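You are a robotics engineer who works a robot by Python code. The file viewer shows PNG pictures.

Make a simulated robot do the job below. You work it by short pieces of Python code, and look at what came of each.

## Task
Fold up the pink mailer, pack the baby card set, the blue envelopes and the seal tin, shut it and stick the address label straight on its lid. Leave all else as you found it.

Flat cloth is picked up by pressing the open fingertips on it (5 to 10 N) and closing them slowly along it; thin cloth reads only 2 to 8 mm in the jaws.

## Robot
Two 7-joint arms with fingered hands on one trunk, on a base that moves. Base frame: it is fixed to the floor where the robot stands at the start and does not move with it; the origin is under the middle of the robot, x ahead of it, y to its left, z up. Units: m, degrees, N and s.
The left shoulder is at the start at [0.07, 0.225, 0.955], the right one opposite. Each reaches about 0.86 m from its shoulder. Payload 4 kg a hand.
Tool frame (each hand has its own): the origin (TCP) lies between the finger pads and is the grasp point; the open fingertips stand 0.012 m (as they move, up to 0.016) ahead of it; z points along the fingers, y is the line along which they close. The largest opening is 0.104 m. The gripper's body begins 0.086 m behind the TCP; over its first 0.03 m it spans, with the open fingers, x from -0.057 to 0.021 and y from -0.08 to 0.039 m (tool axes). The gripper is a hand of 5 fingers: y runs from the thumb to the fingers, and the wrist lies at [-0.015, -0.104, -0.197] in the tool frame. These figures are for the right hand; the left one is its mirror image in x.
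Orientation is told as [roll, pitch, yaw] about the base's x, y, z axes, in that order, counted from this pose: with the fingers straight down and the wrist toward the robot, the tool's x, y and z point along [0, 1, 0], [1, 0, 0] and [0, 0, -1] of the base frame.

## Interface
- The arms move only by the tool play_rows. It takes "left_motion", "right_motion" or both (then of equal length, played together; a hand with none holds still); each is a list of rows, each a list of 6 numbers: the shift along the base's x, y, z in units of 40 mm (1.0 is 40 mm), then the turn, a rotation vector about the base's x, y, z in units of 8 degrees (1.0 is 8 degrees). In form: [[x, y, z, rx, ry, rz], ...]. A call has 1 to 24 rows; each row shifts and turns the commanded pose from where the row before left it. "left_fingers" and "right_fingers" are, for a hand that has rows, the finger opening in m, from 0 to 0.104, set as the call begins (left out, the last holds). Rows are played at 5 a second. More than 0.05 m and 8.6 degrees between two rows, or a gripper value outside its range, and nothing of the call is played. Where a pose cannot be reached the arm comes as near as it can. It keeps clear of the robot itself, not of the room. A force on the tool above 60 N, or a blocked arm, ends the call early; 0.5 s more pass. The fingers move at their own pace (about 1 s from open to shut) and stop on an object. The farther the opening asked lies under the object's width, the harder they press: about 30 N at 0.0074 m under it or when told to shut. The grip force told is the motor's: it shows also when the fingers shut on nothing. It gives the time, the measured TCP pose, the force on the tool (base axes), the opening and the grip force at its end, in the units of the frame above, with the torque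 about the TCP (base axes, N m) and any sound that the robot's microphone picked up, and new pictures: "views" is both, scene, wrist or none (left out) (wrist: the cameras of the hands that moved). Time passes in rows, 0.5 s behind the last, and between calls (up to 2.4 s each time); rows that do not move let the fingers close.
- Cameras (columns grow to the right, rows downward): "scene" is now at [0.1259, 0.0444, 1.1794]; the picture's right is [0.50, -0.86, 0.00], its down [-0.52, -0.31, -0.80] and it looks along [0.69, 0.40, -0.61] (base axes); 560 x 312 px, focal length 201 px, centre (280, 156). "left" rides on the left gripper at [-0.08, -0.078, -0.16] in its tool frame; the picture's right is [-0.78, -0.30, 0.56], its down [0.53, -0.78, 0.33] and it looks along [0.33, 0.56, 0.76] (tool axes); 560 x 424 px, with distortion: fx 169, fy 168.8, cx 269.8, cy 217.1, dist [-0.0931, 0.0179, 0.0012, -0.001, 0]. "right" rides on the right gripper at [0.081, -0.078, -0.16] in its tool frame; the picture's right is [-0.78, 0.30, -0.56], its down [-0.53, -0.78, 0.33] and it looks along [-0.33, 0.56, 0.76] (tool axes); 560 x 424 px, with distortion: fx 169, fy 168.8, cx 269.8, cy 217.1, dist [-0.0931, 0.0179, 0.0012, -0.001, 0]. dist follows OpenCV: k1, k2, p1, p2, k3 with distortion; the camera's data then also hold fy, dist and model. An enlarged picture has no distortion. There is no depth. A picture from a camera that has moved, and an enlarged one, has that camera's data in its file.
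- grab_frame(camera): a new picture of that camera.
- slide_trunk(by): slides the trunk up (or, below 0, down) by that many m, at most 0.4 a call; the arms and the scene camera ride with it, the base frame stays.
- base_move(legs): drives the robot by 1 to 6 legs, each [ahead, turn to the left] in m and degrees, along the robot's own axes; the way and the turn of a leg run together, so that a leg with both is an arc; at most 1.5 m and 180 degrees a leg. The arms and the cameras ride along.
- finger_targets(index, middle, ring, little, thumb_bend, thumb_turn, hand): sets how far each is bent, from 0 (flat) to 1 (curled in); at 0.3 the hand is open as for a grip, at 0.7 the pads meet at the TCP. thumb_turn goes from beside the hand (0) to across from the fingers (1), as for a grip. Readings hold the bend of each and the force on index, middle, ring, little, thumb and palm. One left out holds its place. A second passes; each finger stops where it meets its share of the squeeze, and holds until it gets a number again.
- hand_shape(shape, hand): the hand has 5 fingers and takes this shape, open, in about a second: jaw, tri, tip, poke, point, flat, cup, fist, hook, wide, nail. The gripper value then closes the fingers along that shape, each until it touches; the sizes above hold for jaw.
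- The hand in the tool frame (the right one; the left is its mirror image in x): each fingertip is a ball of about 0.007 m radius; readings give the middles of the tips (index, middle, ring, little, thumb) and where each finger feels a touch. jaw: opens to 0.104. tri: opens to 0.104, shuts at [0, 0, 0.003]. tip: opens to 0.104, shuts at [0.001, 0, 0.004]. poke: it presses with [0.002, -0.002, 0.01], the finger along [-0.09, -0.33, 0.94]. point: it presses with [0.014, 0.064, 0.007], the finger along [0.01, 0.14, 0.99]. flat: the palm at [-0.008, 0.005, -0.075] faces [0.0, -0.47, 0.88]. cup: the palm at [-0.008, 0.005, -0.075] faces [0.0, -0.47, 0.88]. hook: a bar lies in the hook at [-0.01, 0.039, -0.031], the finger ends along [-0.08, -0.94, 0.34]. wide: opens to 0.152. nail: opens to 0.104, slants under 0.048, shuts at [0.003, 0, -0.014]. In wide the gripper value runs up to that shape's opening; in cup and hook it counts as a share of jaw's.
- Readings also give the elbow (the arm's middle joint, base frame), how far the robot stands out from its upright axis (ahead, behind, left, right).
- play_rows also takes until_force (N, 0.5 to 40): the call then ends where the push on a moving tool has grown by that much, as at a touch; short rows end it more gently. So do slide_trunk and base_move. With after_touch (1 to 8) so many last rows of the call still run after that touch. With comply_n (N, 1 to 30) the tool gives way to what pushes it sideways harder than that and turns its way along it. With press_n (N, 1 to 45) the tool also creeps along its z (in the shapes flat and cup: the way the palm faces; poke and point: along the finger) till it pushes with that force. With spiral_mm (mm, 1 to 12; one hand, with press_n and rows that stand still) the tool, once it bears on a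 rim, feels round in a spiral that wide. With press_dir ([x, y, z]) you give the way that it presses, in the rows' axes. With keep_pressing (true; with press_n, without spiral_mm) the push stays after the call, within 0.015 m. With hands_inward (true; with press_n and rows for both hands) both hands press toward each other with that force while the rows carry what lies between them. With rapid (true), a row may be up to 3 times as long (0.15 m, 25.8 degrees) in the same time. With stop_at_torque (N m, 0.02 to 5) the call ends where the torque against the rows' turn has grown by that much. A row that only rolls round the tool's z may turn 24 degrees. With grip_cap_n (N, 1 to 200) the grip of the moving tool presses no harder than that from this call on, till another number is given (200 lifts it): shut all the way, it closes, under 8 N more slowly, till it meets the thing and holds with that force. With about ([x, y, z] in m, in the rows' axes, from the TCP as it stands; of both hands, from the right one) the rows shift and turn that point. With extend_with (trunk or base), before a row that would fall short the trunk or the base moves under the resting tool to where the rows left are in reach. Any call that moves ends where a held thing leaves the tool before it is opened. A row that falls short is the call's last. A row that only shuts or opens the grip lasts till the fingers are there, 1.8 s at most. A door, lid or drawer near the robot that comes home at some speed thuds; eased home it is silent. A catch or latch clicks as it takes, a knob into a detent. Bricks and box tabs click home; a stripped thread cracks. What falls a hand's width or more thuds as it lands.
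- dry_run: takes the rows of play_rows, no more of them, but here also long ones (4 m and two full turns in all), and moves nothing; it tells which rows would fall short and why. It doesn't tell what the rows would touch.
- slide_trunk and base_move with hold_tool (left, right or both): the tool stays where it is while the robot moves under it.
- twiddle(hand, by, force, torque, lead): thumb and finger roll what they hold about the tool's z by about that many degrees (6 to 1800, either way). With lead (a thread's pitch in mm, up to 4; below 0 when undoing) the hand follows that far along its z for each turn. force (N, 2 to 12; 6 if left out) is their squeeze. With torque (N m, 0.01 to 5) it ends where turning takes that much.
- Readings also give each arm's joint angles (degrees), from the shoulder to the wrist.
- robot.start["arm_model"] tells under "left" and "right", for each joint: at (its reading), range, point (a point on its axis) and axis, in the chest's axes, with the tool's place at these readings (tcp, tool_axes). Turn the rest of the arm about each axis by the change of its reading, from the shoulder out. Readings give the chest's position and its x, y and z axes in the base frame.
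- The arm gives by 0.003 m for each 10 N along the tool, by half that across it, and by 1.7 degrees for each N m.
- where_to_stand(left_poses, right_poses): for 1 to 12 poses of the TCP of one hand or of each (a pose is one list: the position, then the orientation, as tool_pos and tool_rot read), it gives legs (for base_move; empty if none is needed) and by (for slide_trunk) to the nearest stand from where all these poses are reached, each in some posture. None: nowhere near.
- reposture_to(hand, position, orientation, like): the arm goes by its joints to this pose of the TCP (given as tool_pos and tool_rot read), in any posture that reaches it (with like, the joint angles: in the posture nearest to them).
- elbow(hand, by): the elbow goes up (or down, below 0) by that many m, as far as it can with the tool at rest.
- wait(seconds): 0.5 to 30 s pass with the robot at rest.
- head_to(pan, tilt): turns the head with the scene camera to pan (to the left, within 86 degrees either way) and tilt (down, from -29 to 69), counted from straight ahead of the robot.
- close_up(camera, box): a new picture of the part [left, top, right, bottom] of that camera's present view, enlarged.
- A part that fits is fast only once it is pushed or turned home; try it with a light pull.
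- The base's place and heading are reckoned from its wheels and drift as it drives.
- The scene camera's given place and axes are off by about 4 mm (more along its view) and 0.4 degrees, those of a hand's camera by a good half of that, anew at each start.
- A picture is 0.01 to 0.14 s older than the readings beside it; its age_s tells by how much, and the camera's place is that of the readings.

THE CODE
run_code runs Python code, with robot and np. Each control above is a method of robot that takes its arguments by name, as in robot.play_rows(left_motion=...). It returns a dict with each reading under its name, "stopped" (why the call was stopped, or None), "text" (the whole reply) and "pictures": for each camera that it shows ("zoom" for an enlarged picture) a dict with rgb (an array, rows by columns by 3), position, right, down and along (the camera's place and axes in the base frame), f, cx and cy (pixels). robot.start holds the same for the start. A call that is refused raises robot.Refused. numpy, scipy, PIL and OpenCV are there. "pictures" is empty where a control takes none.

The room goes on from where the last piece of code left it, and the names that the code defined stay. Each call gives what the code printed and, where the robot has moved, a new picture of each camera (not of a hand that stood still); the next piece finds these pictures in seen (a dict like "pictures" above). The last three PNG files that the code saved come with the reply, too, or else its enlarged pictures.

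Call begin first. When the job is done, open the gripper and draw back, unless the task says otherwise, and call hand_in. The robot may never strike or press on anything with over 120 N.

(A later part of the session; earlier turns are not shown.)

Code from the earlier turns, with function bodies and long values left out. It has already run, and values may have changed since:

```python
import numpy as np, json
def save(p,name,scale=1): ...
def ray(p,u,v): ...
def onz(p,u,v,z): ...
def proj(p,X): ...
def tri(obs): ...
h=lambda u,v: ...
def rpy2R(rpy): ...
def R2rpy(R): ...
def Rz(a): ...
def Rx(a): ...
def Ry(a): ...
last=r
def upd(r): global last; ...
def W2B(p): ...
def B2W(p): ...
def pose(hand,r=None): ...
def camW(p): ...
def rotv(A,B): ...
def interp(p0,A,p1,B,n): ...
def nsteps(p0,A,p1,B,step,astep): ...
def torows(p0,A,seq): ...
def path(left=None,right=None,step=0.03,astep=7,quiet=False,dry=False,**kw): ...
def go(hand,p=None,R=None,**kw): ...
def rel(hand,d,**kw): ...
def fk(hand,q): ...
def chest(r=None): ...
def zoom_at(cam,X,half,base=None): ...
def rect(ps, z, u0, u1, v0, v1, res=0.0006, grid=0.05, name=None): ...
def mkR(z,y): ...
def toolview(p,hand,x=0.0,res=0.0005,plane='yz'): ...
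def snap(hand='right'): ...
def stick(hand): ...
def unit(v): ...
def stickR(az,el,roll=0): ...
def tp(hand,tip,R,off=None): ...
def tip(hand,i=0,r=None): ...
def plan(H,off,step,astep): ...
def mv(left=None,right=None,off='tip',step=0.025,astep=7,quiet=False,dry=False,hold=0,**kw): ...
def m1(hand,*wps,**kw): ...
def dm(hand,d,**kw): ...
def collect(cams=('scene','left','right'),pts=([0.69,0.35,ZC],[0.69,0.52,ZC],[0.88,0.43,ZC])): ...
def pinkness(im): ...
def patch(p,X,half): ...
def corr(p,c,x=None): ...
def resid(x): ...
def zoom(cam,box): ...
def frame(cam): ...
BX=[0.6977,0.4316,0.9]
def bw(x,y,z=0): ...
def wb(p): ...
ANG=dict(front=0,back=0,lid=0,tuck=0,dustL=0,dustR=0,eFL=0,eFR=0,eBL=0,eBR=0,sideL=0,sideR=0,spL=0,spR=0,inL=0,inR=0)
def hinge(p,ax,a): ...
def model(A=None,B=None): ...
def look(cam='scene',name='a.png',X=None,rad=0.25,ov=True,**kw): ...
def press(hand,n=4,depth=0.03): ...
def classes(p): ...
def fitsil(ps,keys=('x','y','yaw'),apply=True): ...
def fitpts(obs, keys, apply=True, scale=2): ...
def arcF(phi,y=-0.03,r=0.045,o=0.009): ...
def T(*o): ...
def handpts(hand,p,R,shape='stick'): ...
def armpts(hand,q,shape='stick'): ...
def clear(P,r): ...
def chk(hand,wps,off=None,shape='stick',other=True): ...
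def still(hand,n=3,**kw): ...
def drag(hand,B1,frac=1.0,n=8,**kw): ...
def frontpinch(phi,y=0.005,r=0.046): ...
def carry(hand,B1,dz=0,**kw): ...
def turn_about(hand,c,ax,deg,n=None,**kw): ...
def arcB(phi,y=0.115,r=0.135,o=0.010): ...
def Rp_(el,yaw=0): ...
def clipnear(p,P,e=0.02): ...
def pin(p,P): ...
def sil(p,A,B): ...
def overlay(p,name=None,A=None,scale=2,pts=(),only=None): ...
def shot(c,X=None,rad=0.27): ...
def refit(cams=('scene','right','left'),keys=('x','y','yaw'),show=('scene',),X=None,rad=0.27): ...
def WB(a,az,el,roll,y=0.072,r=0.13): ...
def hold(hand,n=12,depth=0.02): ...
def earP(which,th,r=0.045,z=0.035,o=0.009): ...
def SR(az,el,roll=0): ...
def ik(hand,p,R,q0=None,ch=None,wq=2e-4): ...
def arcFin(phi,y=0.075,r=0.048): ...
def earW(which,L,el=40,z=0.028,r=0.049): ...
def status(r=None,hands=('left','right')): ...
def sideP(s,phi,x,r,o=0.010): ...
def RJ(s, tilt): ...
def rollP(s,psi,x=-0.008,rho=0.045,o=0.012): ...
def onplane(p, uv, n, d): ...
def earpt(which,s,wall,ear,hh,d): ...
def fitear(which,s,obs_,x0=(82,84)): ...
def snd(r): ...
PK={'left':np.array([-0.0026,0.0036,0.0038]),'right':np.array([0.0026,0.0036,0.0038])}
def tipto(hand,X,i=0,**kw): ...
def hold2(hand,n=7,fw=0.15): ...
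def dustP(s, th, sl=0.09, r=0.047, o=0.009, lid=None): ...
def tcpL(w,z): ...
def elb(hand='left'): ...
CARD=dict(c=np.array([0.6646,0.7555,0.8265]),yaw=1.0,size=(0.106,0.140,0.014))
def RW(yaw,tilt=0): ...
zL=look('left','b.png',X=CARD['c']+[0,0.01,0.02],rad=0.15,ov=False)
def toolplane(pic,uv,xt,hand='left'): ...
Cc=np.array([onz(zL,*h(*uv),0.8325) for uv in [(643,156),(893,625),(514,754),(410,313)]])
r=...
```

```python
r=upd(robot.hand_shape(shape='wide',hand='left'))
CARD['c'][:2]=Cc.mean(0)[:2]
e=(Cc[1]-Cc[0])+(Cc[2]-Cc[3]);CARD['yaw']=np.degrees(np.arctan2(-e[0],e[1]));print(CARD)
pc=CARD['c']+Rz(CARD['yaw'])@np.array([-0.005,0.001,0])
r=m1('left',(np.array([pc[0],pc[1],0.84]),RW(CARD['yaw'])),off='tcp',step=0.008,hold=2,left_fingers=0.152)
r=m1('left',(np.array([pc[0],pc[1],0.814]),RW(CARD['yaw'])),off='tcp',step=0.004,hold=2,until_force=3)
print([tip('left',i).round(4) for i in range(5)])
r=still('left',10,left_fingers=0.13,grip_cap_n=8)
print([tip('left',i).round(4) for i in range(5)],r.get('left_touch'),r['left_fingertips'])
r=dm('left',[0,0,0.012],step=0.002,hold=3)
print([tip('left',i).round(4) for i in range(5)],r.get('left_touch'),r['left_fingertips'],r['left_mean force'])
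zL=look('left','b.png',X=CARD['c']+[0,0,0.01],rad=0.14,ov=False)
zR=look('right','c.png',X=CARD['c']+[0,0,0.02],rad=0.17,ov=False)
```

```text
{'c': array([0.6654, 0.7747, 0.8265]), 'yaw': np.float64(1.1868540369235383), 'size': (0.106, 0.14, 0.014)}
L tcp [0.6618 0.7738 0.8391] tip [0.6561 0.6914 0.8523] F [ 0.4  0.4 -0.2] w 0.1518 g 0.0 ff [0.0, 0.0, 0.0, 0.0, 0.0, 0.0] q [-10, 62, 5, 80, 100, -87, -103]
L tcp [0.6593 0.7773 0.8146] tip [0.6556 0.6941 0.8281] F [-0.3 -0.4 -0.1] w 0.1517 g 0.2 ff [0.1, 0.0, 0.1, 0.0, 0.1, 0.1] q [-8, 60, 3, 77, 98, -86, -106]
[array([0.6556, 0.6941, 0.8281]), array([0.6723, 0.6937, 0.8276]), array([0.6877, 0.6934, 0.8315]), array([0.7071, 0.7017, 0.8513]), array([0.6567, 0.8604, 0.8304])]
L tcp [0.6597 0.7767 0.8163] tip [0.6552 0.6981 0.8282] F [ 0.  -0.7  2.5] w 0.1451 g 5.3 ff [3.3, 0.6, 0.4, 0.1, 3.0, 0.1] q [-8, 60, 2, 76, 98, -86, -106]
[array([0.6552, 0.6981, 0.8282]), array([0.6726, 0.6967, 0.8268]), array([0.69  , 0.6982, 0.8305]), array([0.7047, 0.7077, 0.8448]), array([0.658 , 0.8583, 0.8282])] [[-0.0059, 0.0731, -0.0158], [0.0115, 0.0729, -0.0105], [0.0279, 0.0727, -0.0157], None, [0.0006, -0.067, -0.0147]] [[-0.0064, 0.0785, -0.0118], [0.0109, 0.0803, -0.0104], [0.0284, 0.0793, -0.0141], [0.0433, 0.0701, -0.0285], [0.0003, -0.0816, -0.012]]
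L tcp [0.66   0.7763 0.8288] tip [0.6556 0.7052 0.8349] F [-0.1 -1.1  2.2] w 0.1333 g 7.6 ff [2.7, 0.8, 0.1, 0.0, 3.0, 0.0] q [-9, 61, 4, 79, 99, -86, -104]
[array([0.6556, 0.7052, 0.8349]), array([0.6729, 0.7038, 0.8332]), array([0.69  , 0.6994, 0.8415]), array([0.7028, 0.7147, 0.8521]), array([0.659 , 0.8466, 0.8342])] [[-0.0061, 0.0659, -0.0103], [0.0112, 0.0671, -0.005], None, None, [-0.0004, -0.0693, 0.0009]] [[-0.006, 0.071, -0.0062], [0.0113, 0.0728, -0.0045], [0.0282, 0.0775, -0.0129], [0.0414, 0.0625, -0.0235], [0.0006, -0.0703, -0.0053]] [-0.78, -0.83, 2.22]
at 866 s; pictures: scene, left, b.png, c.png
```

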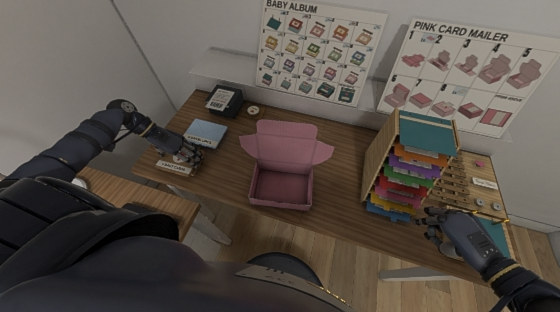

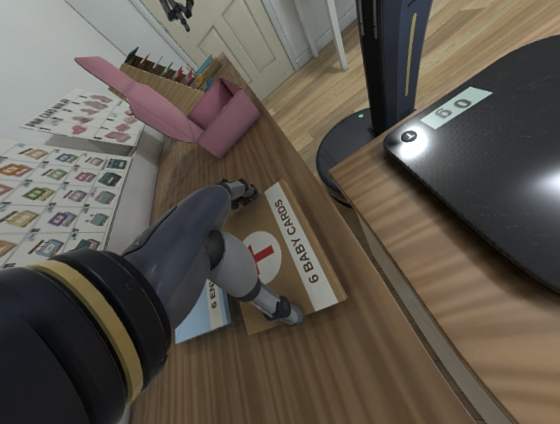

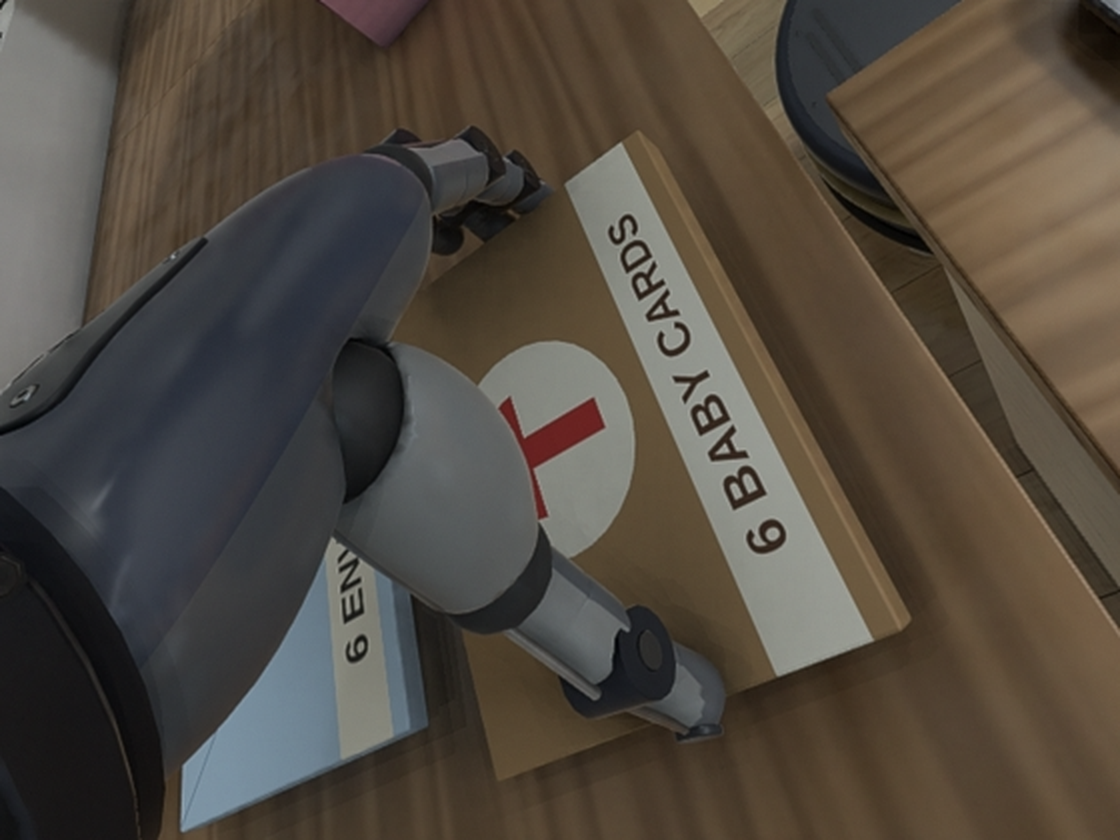

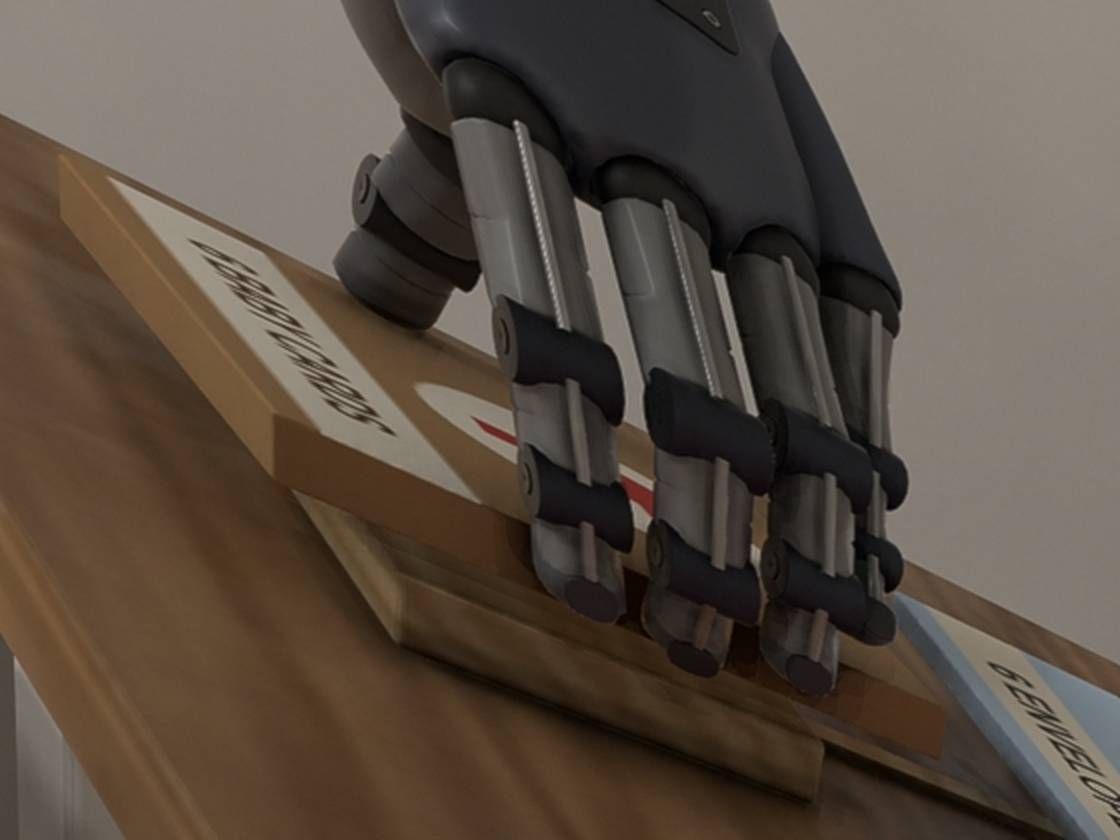

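```python
r=still('left',8,left_fingers=0.152)
r=dm('left',[0,0,0.05],step=0.006,hold=2)
zL=look('left','b.png',X=CARD['c']+[0,0.0,0.02],rad=0.15,ov=False)
zR=look('right','c.png',X=CARD['c']+[0,0,0.02],rad=0.17,ov=False)
```

```text
L tcp [0.6596 0.7746 0.8283] tip [0.6557 0.6925 0.8435] F [0.1 0.  0.5] w 0.1518 g 0.0 ff [0.0, 0.1, 0.1, 0.1, 0.1, 0.1] q [-9, 61, 4, 78, 99, -86, -104]
L tcp [0.6591 0.7773 0.8774] tip [0.6552 0.6951 0.8924] F [-0.1  0.1  0. ] w 0.1518 g 0.0 ff [0.0, 0.0, 0.0, 0.0, 0.1, 0.0] q [-14, 65, 11, 84, 103, -89, -100]
at 871 s; pictures: scene, left, b.png, c.png
```

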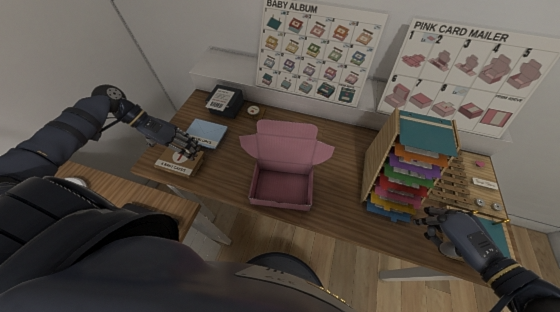

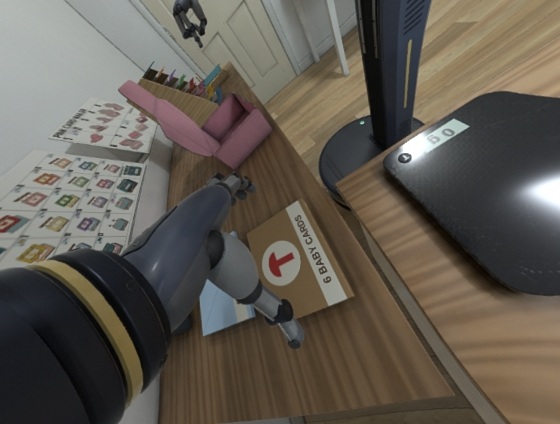

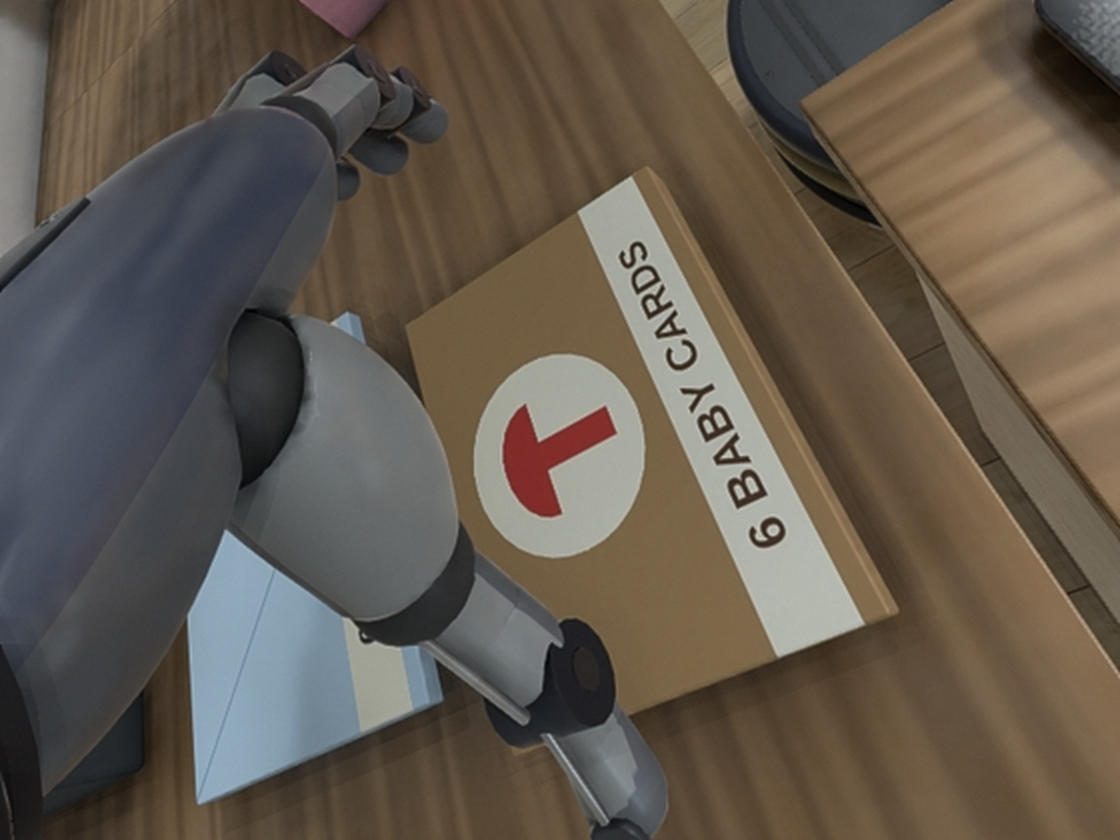

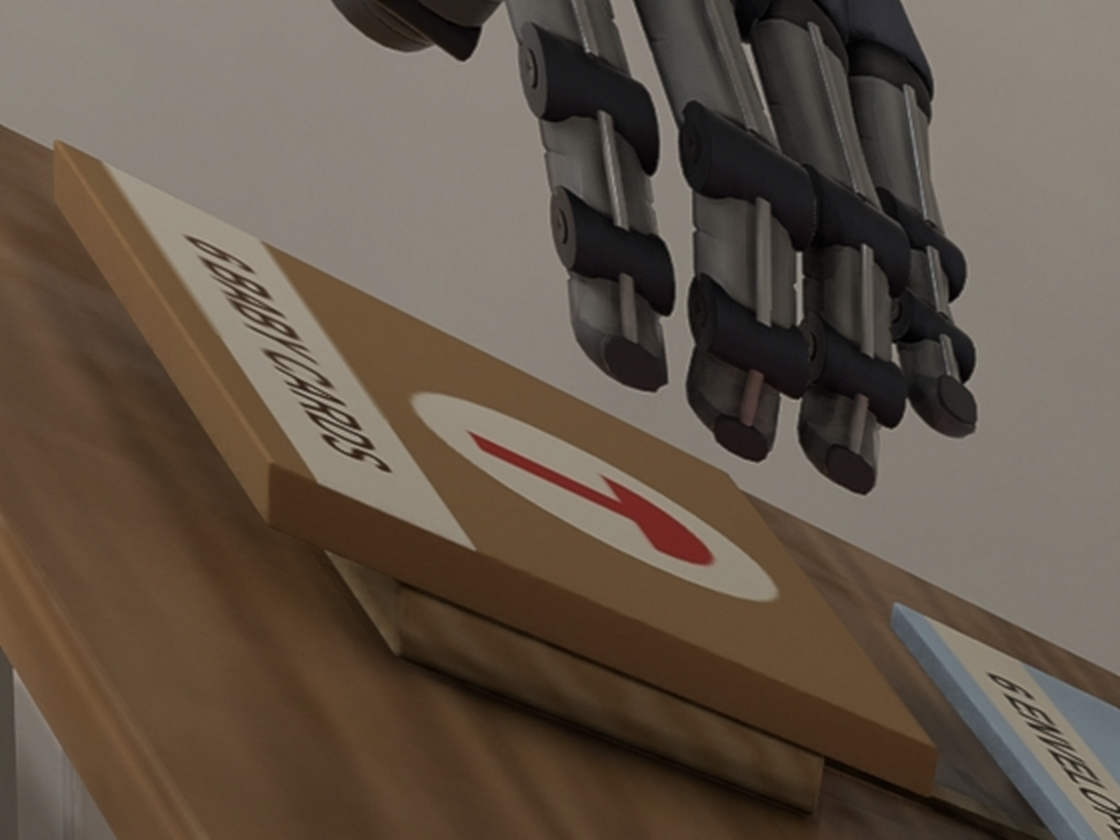

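```python
ps=refit(keys=('x','y','yaw','lid'),show=(),cams=('scene','right'),X=bw(0.0,0.0,0.07),rad=0.22)
Rr=Rp_(80,BX[2]+45)
tgR=bw(-0.02,-0.045,0.007)
for q0 in ([35,15,-64,109,4,-76,48],[40,40,-70,110,30,-60,10]):
    for pp in (tgR+[0,0,0.13],tgR):
        q,e,ea=ik('right',*tp('right',pp,Rr,PK['right']),q0=q0);print(q.round().tolist(),round(e,4),round(ea,1),clear(*armpts('right',q,'x')))
Rd=SR(-15,35)
def lidP(a,y=0.04,sl=0.112,o=0.009):
    model({'lid':a});return (model.T['lid']@np.array([0.131+sl,y,o,1]))[:3]
for a in (0,-20,-45):
    q,e,ea=ik('left',*tp('left',lidP(a),Rd,None),q0=[0,20,0,120,10,-70,0]);print(lidP(a).round(3),q.round().tolist(),round(e,4),round(ea,1))
for a in (0,-20,-45):
    q,e,ea=ik('left',*tp('left',lidP(a),Rp_(55,-35),np.array([0.003,0.007,0.004])),q0=[0,40,0,110,60,-60,-20]);print(lidP(a).round(3),q.round().tolist(),round(e,4),round(ea,1))
```

```text
fit [ 0.6865  0.3967 11.8411] {'lid': np.float64(-4.9)} 1702.0
[37.0, 27.0, -67.0, 127.0, 30.0, -67.0, 24.0] 0.0 0.0 {}
[34.0, 29.0, -80.0, 111.0, 18.0, -45.0, 28.0] 0.0 0.0 {}
[41.0, 28.0, -71.0, 127.0, 30.0, -65.0, 28.0] 0.0 0.0 {}
[26.0, 27.0, -71.0, 111.0, 20.0, -47.0, 18.0] 0.0 0.0 {}
[0.737 0.448 0.979] [-9.0, -19.0, -2.0, 143.0, -16.0, -100.0, -16.0] 0.0328 6.3
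[0.775 0.456 0.974] [-7.0, -10.0, -1.0, 143.0, -7.0, -98.0, -9.0] 0.0096 1.7
[0.817 0.465 0.951] [-4.0, 12.0, -8.0, 136.0, 4.0, -92.0, 13.0] 0.0 0.0
[0.737 0.448 0.979] [-20.0, 25.0, 3.0, 137.0, 49.0, -45.0, -21.0] 0.0 0.0
[0.775 0.456 0.974] [-13.0, 27.0, 1.0, 130.0, 51.0, -45.0, -21.0] 0.0 0.0
[0.817 0.465 0.951] [-7.0, 28.0, -2.0, 120.0, 55.0, -41.0, -26.0] 0.0 0.0
at 871 s; pictures: 1395_zoom.png, 1397_zoom.png
```

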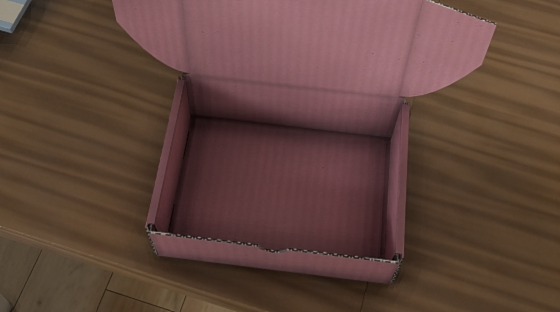

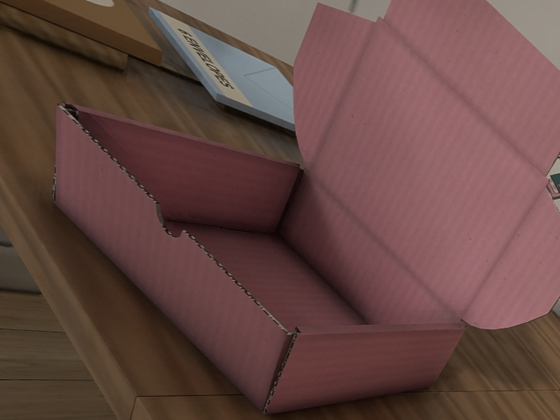

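```python
tgR=bw(0.0,-0.025,0.007)
WR=[(np.array([0.64,0.14,0.955]),Rp_(72,45)),(np.array([0.645,0.25,0.94]),Rr),(tgR+[-0.015,0,0.11],Rr)]
m1('right',*WR,off=PK['right'],step=0.025,dry=True)
chk('right',WR,off=PK['right'],shape='x')
```

```text
15 right hand would fall short: row 4 (row 4: joint 4 at its end (1 is at the shoulder); short by 0.022 m and 4.0 degrees; another posture of the arm reaches the last pose; with extend_with the robot looks for a place from which the rows are in reach)
right fingertips at the last pose, as now bent (base frame): [[0.76, -0.107, 0.919], [0.753, -0.123, 0.967], [0.754, -0.14, 0.975], [0.757, -0.153, 0.981], [0.749, -0.108, 0.962]]
[0.64  0.14  0.955] [40, 81, -79, 143, 15, -25, 48] err 0.005 1.3 {} other 0.466
[0.645 0.25  0.94 ] [54, 53, -86, 139, 31, -49, 37] err 0.000 0.0 {} other 0.375
[0.677 0.372 0.918] [54, 26, -87, 122, 26, -58, 42] err 0.000 0.0 {} other 0.287
at 871 s; pictures: scene
```

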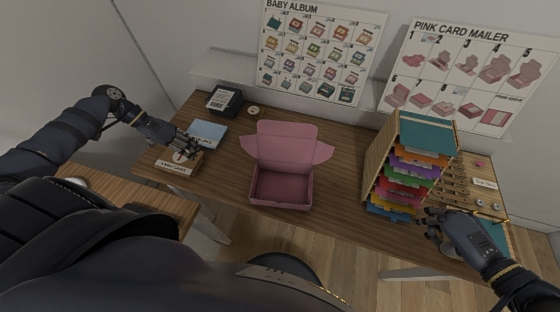

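```python
WR=[(np.array([0.645,0.07,0.925]),Rp_(68,38)),(np.array([0.655,0.17,0.90]),Rp_(78,50)),(np.array([0.655,0.27,0.905]),Rr),(tgR+[-0.005,0,0.10],Rr)]
m1('right',*WR,off=PK['right'],step=0.025,dry=True)
chk('right',WR,off=PK['right'],shape='x')
```

```text
17 every row is in reach
right fingertips at the last pose, as now bent (base frame): [[0.769, -0.113, 0.909], [0.761, -0.129, 0.957], [0.763, -0.145, 0.965], [0.765, -0.158, 0.972], [0.758, -0.114, 0.952]]
[0.645 0.07  0.925] [96, 91, -146, 137, -36, -16, 95] err 0.000 0.0 {} other 0.521
[0.655 0.17  0.9  ] [97, 55, -145, 135, -15, -31, 93] err 0.000 0.0 {'rack2': (0.039, 20)} other 0.449
[0.655 0.27  0.905] [95, 33, -137, 132, -2, -39, 94] err 0.000 0.0 {} other 0.370
[0.687 0.372 0.908] [94, 13, -129, 120, 11, -41, 96] err 0.000 0.0 {} other 0.295
at 871 s; pictures: scene
```

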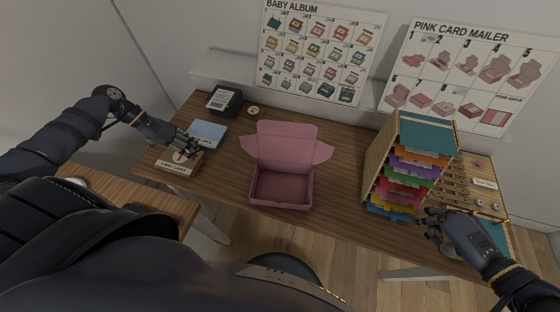

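```python
r=m1('right',*WR,off=PK['right'],step=0.02,hold=1);print(elb('right'))
r=upd(robot.elbow(hand='right',by=-0.15));status(r,['right']);print(elb('right'))
r=m1('right',(tgR+[0,0,0.012],Rr),off=PK['right'],step=0.008,hold=1)
r=hold('right',7)
r=dm('left',[0,0,0.05],step=0.015)
r=upd(robot.hand_shape(shape='jaw',hand='left'))
JT=np.array([0.003,0.0,0.004])
Rl=Rp_(45,-38)
WL=[(np.array([0.68,0.68,0.94]),Rp_(70,-60)),(np.array([0.68,0.57,0.95]),Rp_(55,-45)),(lidP(8,y=0.04,sl=0.088,o=0.014),Rl)]
chk('left',WL+[(lidP(a,y=0.04,sl=0.088,o=0.012),Rl) for a in (-20,-45)],off=JT,shape='x')
r=m1('left',*WL[:2],off=JT,step=0.02,left_fingers=0.0,grip_cap_n=10);print(elb())
ps=refit(keys=('x','y','yaw','lid'),show=('scene',),X=bw(0.0,0.0,0.07),rad=0.25)
```

```text
R tcp [0.6868 0.3651 0.9123] tip [0.6848 0.3674 0.9089] F [-1.   0.9 -0.3] w 0.0001 g 0.1 ff [0.0, 0.0, 0.0, 0.0, 0.0, 0.0] q [81, 22, -115, 120, 19, -45, 74]
[ 0.673 -0.044  1.202]
R tcp [0.6869 0.3654 0.9122] tip [0.6849 0.3677 0.9088] F [-1.4  0.4  0.8] w 0.0001 g 0.0 ff [0.0, 0.0, 0.1, 0.0, 0.0, 0.1] q [47, 26, -80, 120, 27, -58, 34]
[ 0.584 -0.065  1.052]
R tcp [0.6924 0.3665 0.8217] tip [0.6905 0.3687 0.8183] F [-0.  -0.1  0.4] w 0.0001 g 0.0 ff [0.0, 0.0, 0.0, 0.0, 0.0, 0.0] q [39, 25, -83, 108, 20, -46, 31]
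R tcp [0.6919 0.367  0.8131] tip [0.6885 0.3677 0.812 ] F [ 0.5 -0.2  0.6] w 0.0001 g 0.0 ff [0.0, 0.0, 0.0, 0.0, 0.1, 0.0] q [38, 25, -83, 106, 19, -45, 31]
  >> stopped in row 6 (right hand): the force on the tool changed by as much as was asked; the commanded pose now lies on the row's line, as far along as the tool got ["stopped in row 6 (right hand): the force on the tool changed by as much as was asked; the commanded pose now lies on the row's line, as far along as the tool got"]
R tcp [0.6916 0.3673 0.8132] tip [0.69   0.3692 0.8108] F [-0.2 -0.4  6.5] w 0.0001 g 0.1 ff [6.9, 0.0, 0.0, 0.1, 0.1, 0.0] q [38, 25, -83, 106, 19, -44, 31]
L tcp [0.6575 0.7785 0.9261] tip [0.6536 0.6964 0.9413] F [ 0.5 -0.2  0.6] w 0.1518 g 0.1 ff [0.1, 0.1, 0.1, 0.0, 0.0, 0.1] q [-18, 68, 18, 88, 106, -92, -95]
[0.68 0.68 0.94] [-28, 49, 33, 105, 108, -75, -71] err 0.000 0.0 {} other 0.301
[0.68 0.57 0.95] [-34, 29, 30, 125, 99, -55, -63] err 0.000 0.0 {} other 0.221
[0.72  0.445 0.952] [-27, 13, 9, 130, 76, -41, -58] err 0.000 0.0 {} other 0.119
[0.764 0.454 0.953] [-18, 15, 8, 124, 74, -42, -54] err 0.000 0.0 {} other 0.121
[0.798 0.461 0.936] [-13, 15, 7, 116, 77, -42, -58] err 0.000 0.0 {} other 0.121
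L tcp [0.676  0.5691 0.953 ] tip [0.7056 0.5314 0.9815] F [-0.7 -0.4  0.9] w 0.0506 g 0.0 ff [0.0, 0.0, 0.1, 0.0, 0.1, 0.0] q [-34, 29, 29, 125, 99, -54, -63]
[0.24  0.696 1.014]
fit [ 0.6872  0.3972 11.6887] {'lid': np.float64(-4.5)} 5565.0
at 890 s; pictures: scene, right, left, a.png
```

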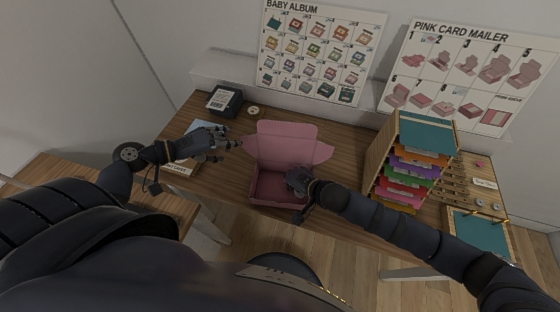

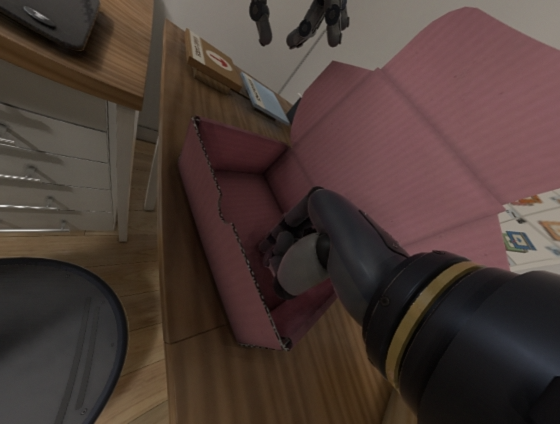

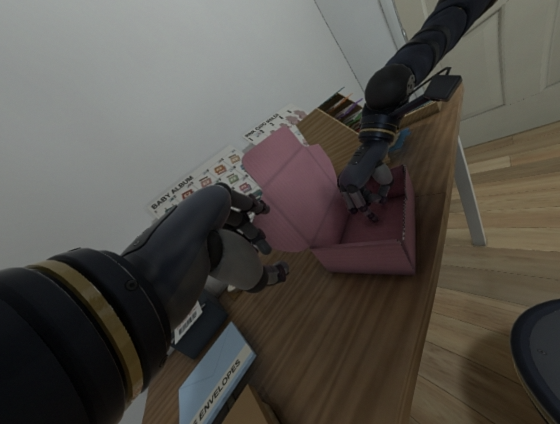

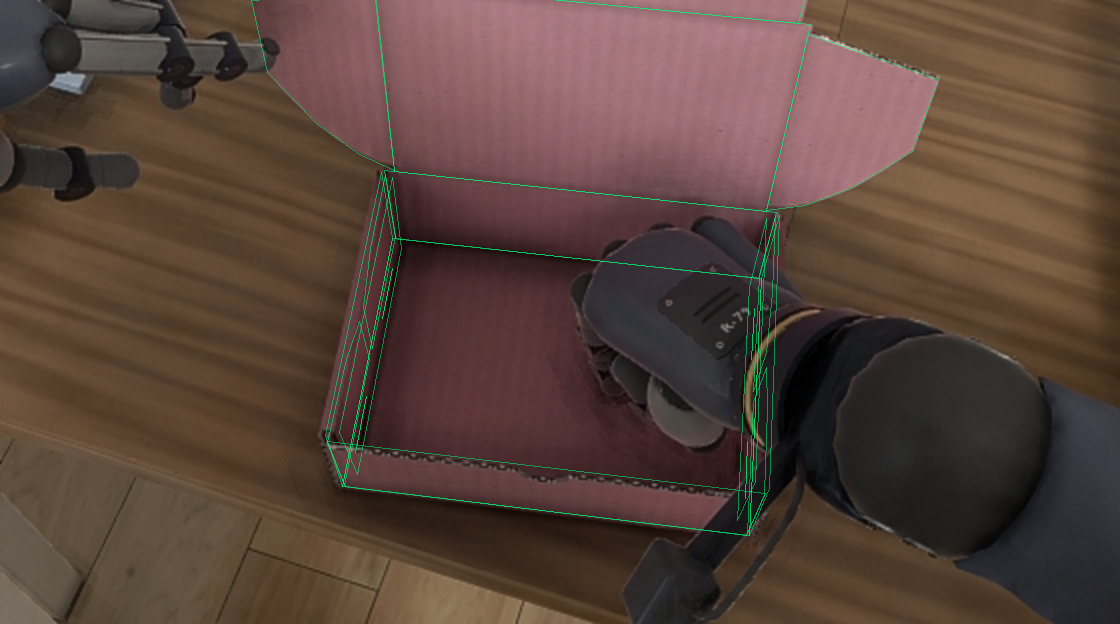

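```python
print(last['left_bend'],last['left_shape'])
r=still('left',8,left_fingers=0.0,grip_cap_n=15);print(r['left_bend'],r['left_fingertips'])
if r['left_gripper_width']<0.005:
    r=m1('left',(np.array([0.685,0.50,0.952]),Rl),WL[2],off=JT,step=0.015,hold=1)
    for a in (-5,-15,-25):
        r=m1('left',(lidP(a,y=0.04,sl=0.088,o=0.012),Rl),off=JT,step=0.005,hold=1)
        if np.linalg.norm(r['left_wrist_force'])>4: break
    ANG['lid']=-30
    ps=refit(keys=('x','y','yaw','lid'),show=('scene','right'),X=bw(0.05,0.0,0.09),rad=0.25)
```

```text
[0.33, 0.65, 0.63, 0.31, 0.51, 1.0] jaw
L tcp [0.6761 0.5699 0.9528] tip [0.6906 0.5461 0.9667] F [-0.1 -0.   0.1] w 0.0081 g 0.1 ff [0.1, 0.0, 0.0, 0.1, 0.0, 0.1] q [-34, 29, 29, 125, 99, -54, -63]
[0.52, 0.71, 0.71, 0.71, 0.7, 1.0] [[-0.0068, 0.0301, 0.0042], [0.0111, 0.003, 0.0043], [0.0267, 0.0044, 0.0004], [0.0433, 0.0068, -0.0116], [0.0011, -0.0059, 0.0028]]
at 895 s; pictures: scene, left
```

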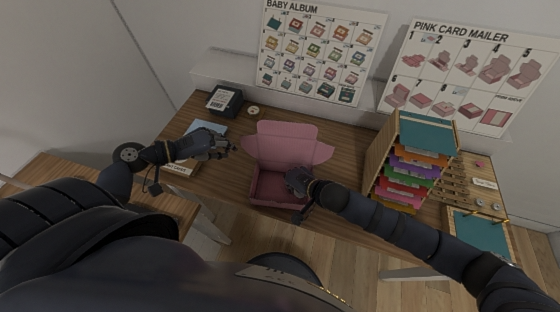

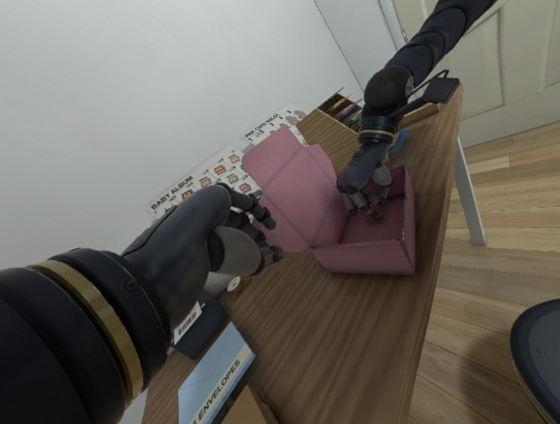

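```python
r=still('left',5,left_fingers=0.05,grip_cap_n=30);print(r['left_bend'])
r=still('left',8,left_fingers=0.004,grip_cap_n=30);print(r['left_bend'],r['left_fingertips'])
if r['left_gripper_width']<0.008 and r['left_bend'][0]>0.62:
    r=m1('left',(np.array([0.685,0.50,0.952]),Rl),WL[2],off=JT,step=0.015,hold=1)
    for a in (-5,-15,-25):
        r=m1('left',(lidP(a,y=0.04,sl=0.088,o=0.012),Rl),off=JT,step=0.005,hold=1)
        if np.linalg.norm(r['left_wrist_force'])>4: break
    ANG['lid']=-30
    ps=refit(keys=('x','y','yaw','lid'),show=('scene','right'),X=bw(0.05,0.0,0.09),rad=0.25)
```

```text
L tcp [0.6762 0.57   0.9528] tip [0.6931 0.5467 0.9685] F [0.1 0.2 0. ] w 0.0499 g 0.0 ff [0.1, 0.0, 0.1, 0.1, 0.0, 0.0] q [-34, 29, 29, 125, 99, -54, -63]
[0.51, 0.51, 0.51, 0.5, 0.51, 1.0]
L tcp [0.6762 0.57   0.9528] tip [0.6782 0.5595 0.9548] F [ 0.   0.  -0.1] w 0.0035 g 0.0 ff [0.0, 0.0, 0.0, 0.1, 0.1, 0.1] q [-34, 29, 29, 125, 99, -54, -63]
[0.68, 0.69, 0.68, 0.68, 0.69, 1.0] [[-0.006, 0.0083, 0.0035], [0.0109, 0.0096, 0.004], [0.0272, 0.01, 0.0001], [0.0425, 0.0118, -0.012], [-0.0002, -0.0096, 0.0028]]
L tcp [0.716  0.4435 0.9525] tip [0.7188 0.4336 0.9558] F [ 0.4  1.1 -0.6] w 0.0035 g 0.1 ff [0.0, 0.1, 0.1, 0.0, 0.0, 0.0] q [-27, 14, 8, 130, 75, -40, -57]
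L tcp [0.7376 0.4479 0.96  ] tip [0.7406 0.4381 0.9634] F [-0.7 -0.4  0. ] w 0.0035 g 0.0 ff [0.1, 0.0, 0.0, 0.5, 0.0, 0.1] q [-22, 14, 8, 128, 74, -41, -54]
L tcp [0.7523 0.4525 0.9575] tip [0.7552 0.4426 0.9609] F [-0.4 -0.4 -0.4] w 0.0035 g 0.2 ff [0.0, 0.1, 0.0, 0.9, 0.1, 0.0] q [-20, 15, 8, 126, 74, -41, -54]
L tcp [0.7691 0.454  0.9535] tip [0.7719 0.4442 0.9569] F [-0.5 -0.9  0.9] w 0.0035 g 0.1 ff [0.0, 0.0, 0.0, 1.0, 0.0, 0.1] q [-17, 16, 7, 122, 75, -41, -55]
fit [ 0.6887  0.3967 11.5874] {'lid': np.float64(-30.3)} 6424.0
at 908 s; pictures: scene, left, a.png, b.png
```

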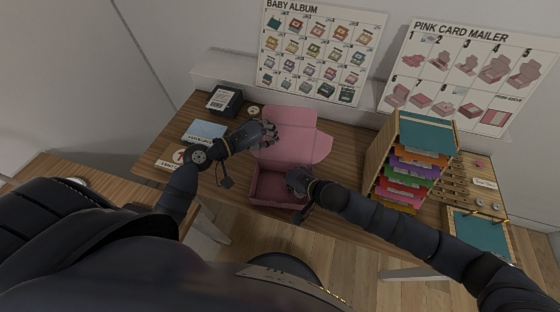

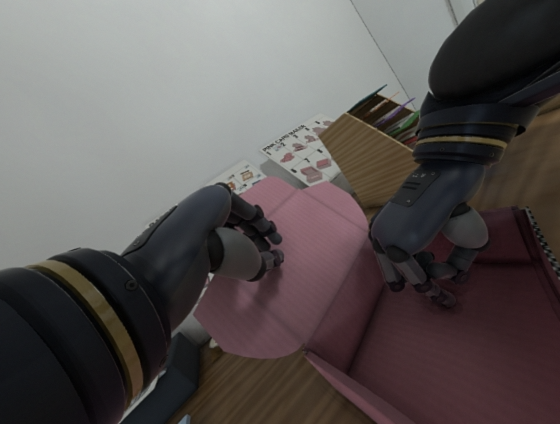

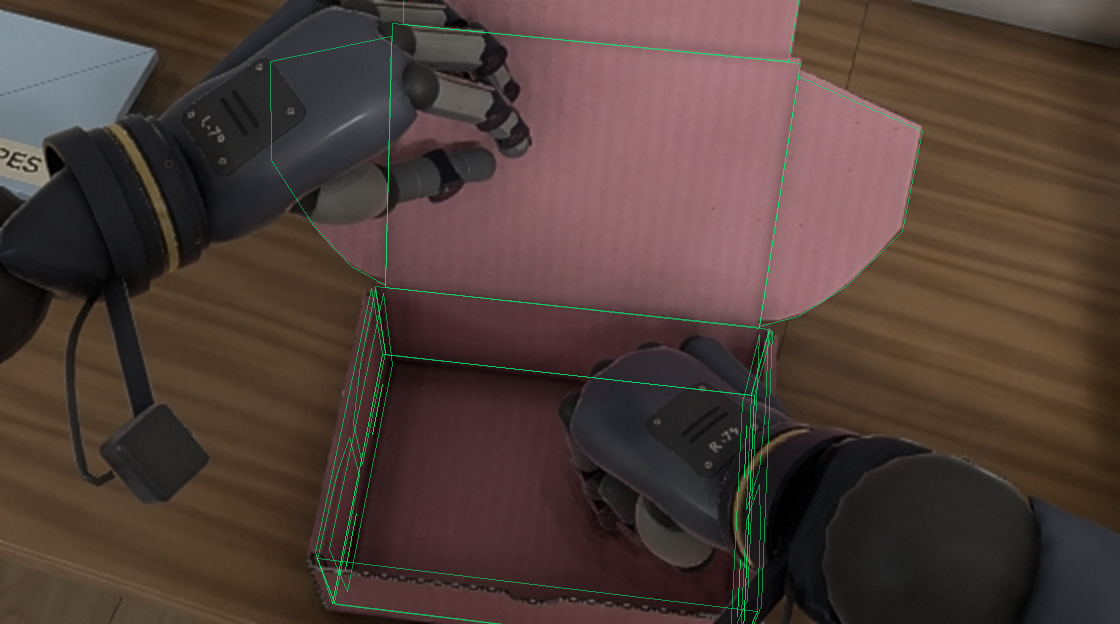

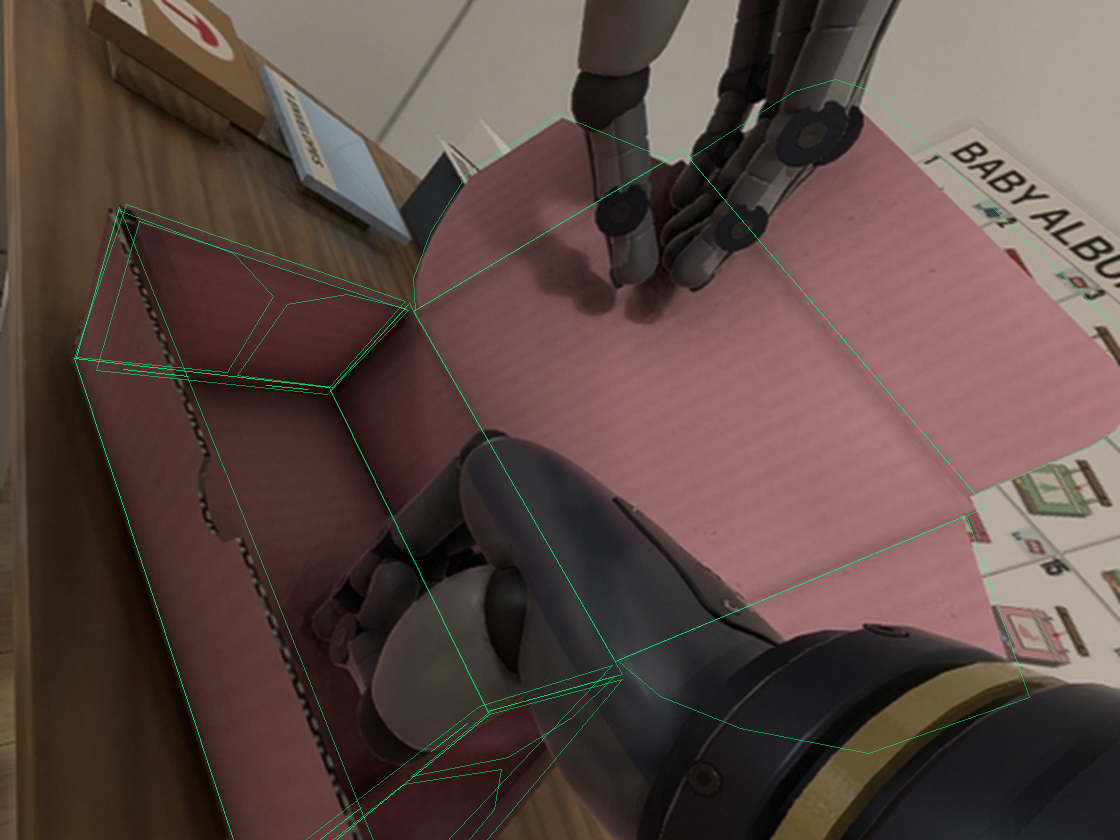

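```python
for a in (-33,-41):
    r=m1('left',(lidP(a,y=0.04,sl=0.088,o=0.012),Rl),off=JT,step=0.005,hold=1)
    if max(r['left_finger forces'])>2.5: break
r=still('left',6)
r=m1('left',(lidP(-10,y=0.04,sl=0.088,o=0.014),Rl),(np.array([0.69,0.55,0.955]),Rp_(60,-25)),off=JT,step=0.012,hold=1)
ANG['lid']=-28
ps=refit(keys=('x','y','yaw','lid'),show=('scene',),X=bw(0.05,0.0,0.09),rad=0.25)
```

```text
L tcp [0.7794 0.4583 0.9504] tip [0.7823 0.4483 0.9537] F [-1.2 -0.4  0.5] w 0.0035 g 0.1 ff [0.1, 0.1, 1.1, 0.0, 0.1, 0.0] q [-15, 16, 7, 120, 75, -42, -54]
L tcp [0.7929 0.4584 0.9415] tip [0.7958 0.4486 0.945 ] F [-1.1 -0.3  0.4] w 0.0035 g 0.0 ff [0.0, 0.0, 0.9, 0.0, 0.0, 0.0] q [-13, 16, 6, 117, 75, -42, -56]
L tcp [0.7929 0.4582 0.9413] tip [0.7959 0.4484 0.9447] F [-0.3  0.   0.6] w 0.0035 g 0.1 ff [0.0, 0.0, 0.6, 0.0, 0.0, 0.0] q [-13, 16, 6, 117, 75, -42, -56]
L tcp [0.6865 0.5483 0.9597] tip [0.692  0.5391 0.9608] F [-0.2  0.5  0.6] w 0.0035 g 0.0 ff [0.0, 0.0, 0.1, 0.0, 0.1, 0.0] q [-32, 16, 25, 139, 60, -51, -32]
fit [ 0.687   0.3976 11.39  ] {'lid': np.float64(-27.0)} 7462.0
at 915 s; pictures: scene, left, a.png
```

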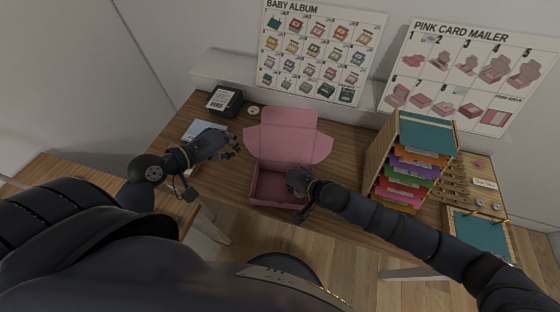

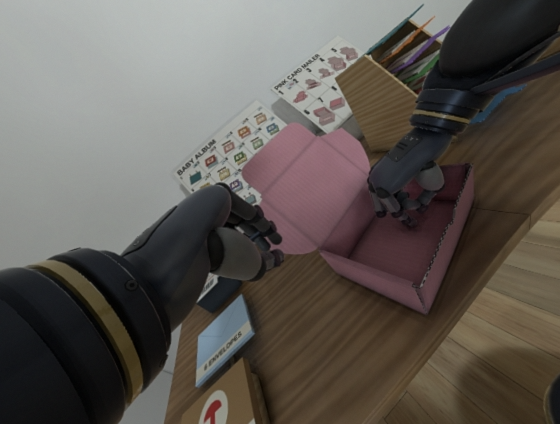

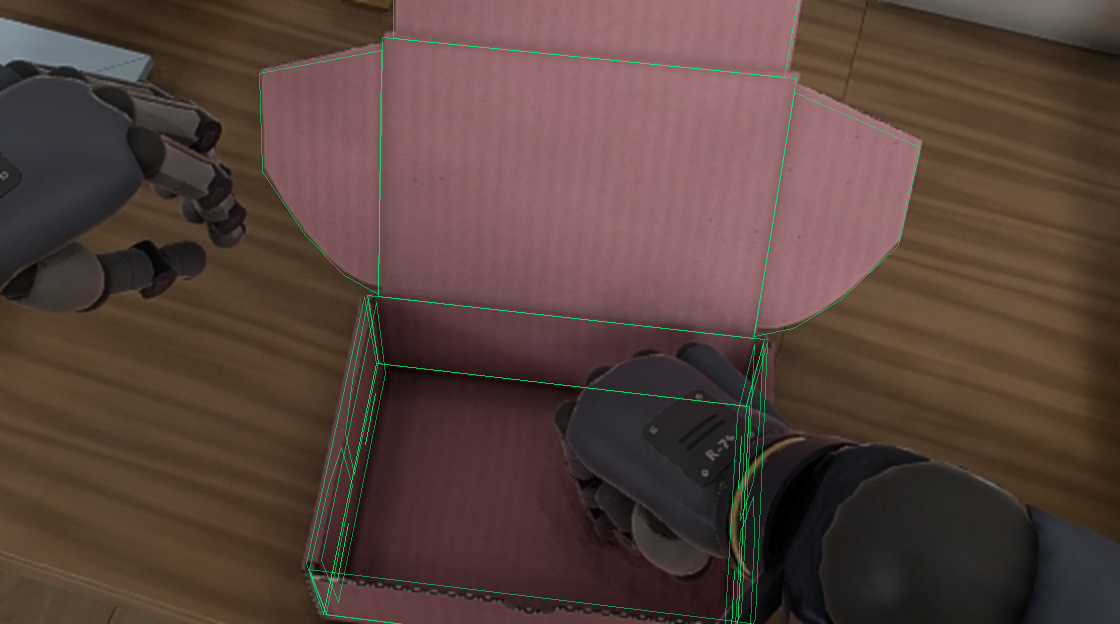

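```python
r=dm('right',[0,0,0.01],step=0.003)
r=dm('right',[0,0,0.095],step=0.015)
r=m1('right',(np.array([0.655,0.27,0.915]),Rr),(np.array([0.65,0.17,0.91]),Rp_(76,55)),off=PK['right'],step=0.02);print(elb('right'))
WL=[(np.array([0.70,0.64,0.93]),Rp_(78,-10)),(np.array([0.668,0.725,0.88]),Rp_(90,1))]
chk('left',WL+[(np.array([0.668,0.725,0.825]),Rp_(90,1))],off=np.zeros(3),shape='x')
r=m1('left',*WL,off='tcp',step=0.015,hold=1);print(elb())
r=upd(robot.hand_shape(shape='wide',hand='left'))
r=still('left',6,left_fingers=0.12);print(r['left_fingertips'])
zS=look('scene','a.png',X=CARD['c']+[0,0,0.02],rad=0.17,ov=False)
zL=look('left','b.png',X=CARD['c']+[0,-0.03,0.01],rad=0.14,ov=False)
zR=look('right','c.png',X=CARD['c']+[0,0,0.02],rad=0.15,ov=False)
```

```text
R tcp [0.6912 0.3664 0.8151] tip [0.6884 0.3682 0.8119] F [ 0.3 -0.   0.1] w 0.0001 g 0.1 ff [0.0, 0.1, 0.1, 0.0, 0.0, 0.0] q [38, 25, -83, 107, 19, -45, 31]
R tcp [0.6895 0.3688 0.9114] tip [0.6887 0.3703 0.9089] F [ 0.7 -0.2 -0.4] w 0.0001 g 0.1 ff [0.1, 0.0, 0.0, 0.0, 0.1, 0.0] q [45, 25, -78, 119, 27, -59, 32]
R tcp [0.6505 0.1649 0.9121] tip [0.6498 0.1666 0.9097] F [-0.2  0.5  0. ] w 0.0001 g 0.0 ff [0.0, 0.0, 0.0, 0.0, 0.0, 0.0] q [39, 70, -78, 135, 33, -28, 24]
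[ 0.444 -0.239  1.158]
[0.7  0.64 0.93] [-24, 23, 28, 133, 44, -68, -11] err 0.000 0.0 {} other 0.386
[0.668 0.725 0.88 ] [-26, 26, 34, 123, 42, -73, -8] err 0.000 0.0 {} other 0.422
[0.668 0.725 0.825] [-26, 23, 30, 116, 40, -64, -13] err 0.000 0.0 {} other 0.417
L tcp [0.6663 0.7247 0.8802] tip [0.6747 0.7189 0.8767] F [-0.1 -0.1  0.2] w 0.0035 g 0.1 ff [0.0, 0.0, 0.0, 0.0, 0.0, 0.0] q [-25, 25, 35, 124, 42, -74, -9]
[0.272 0.675 0.988]
L tcp [0.6662 0.7244 0.8804] tip [0.732  0.7204 0.8814] F [-0.2 -0.   0.2] w 0.1192 g 0.0 ff [0.1, 0.0, 0.0, 0.0, 0.0, 0.1] q [-25, 25, 35, 124, 42, -74, -9]
[[-0.0053, 0.0657, -0.0012], [0.0107, 0.0668, -0.0009], [0.0275, 0.0662, -0.004], [0.0434, 0.0651, -0.0257], [0.0, -0.0675, -0.0028]]
at 927 s; pictures: scene, right, left, a.png, b.png, c.png
```

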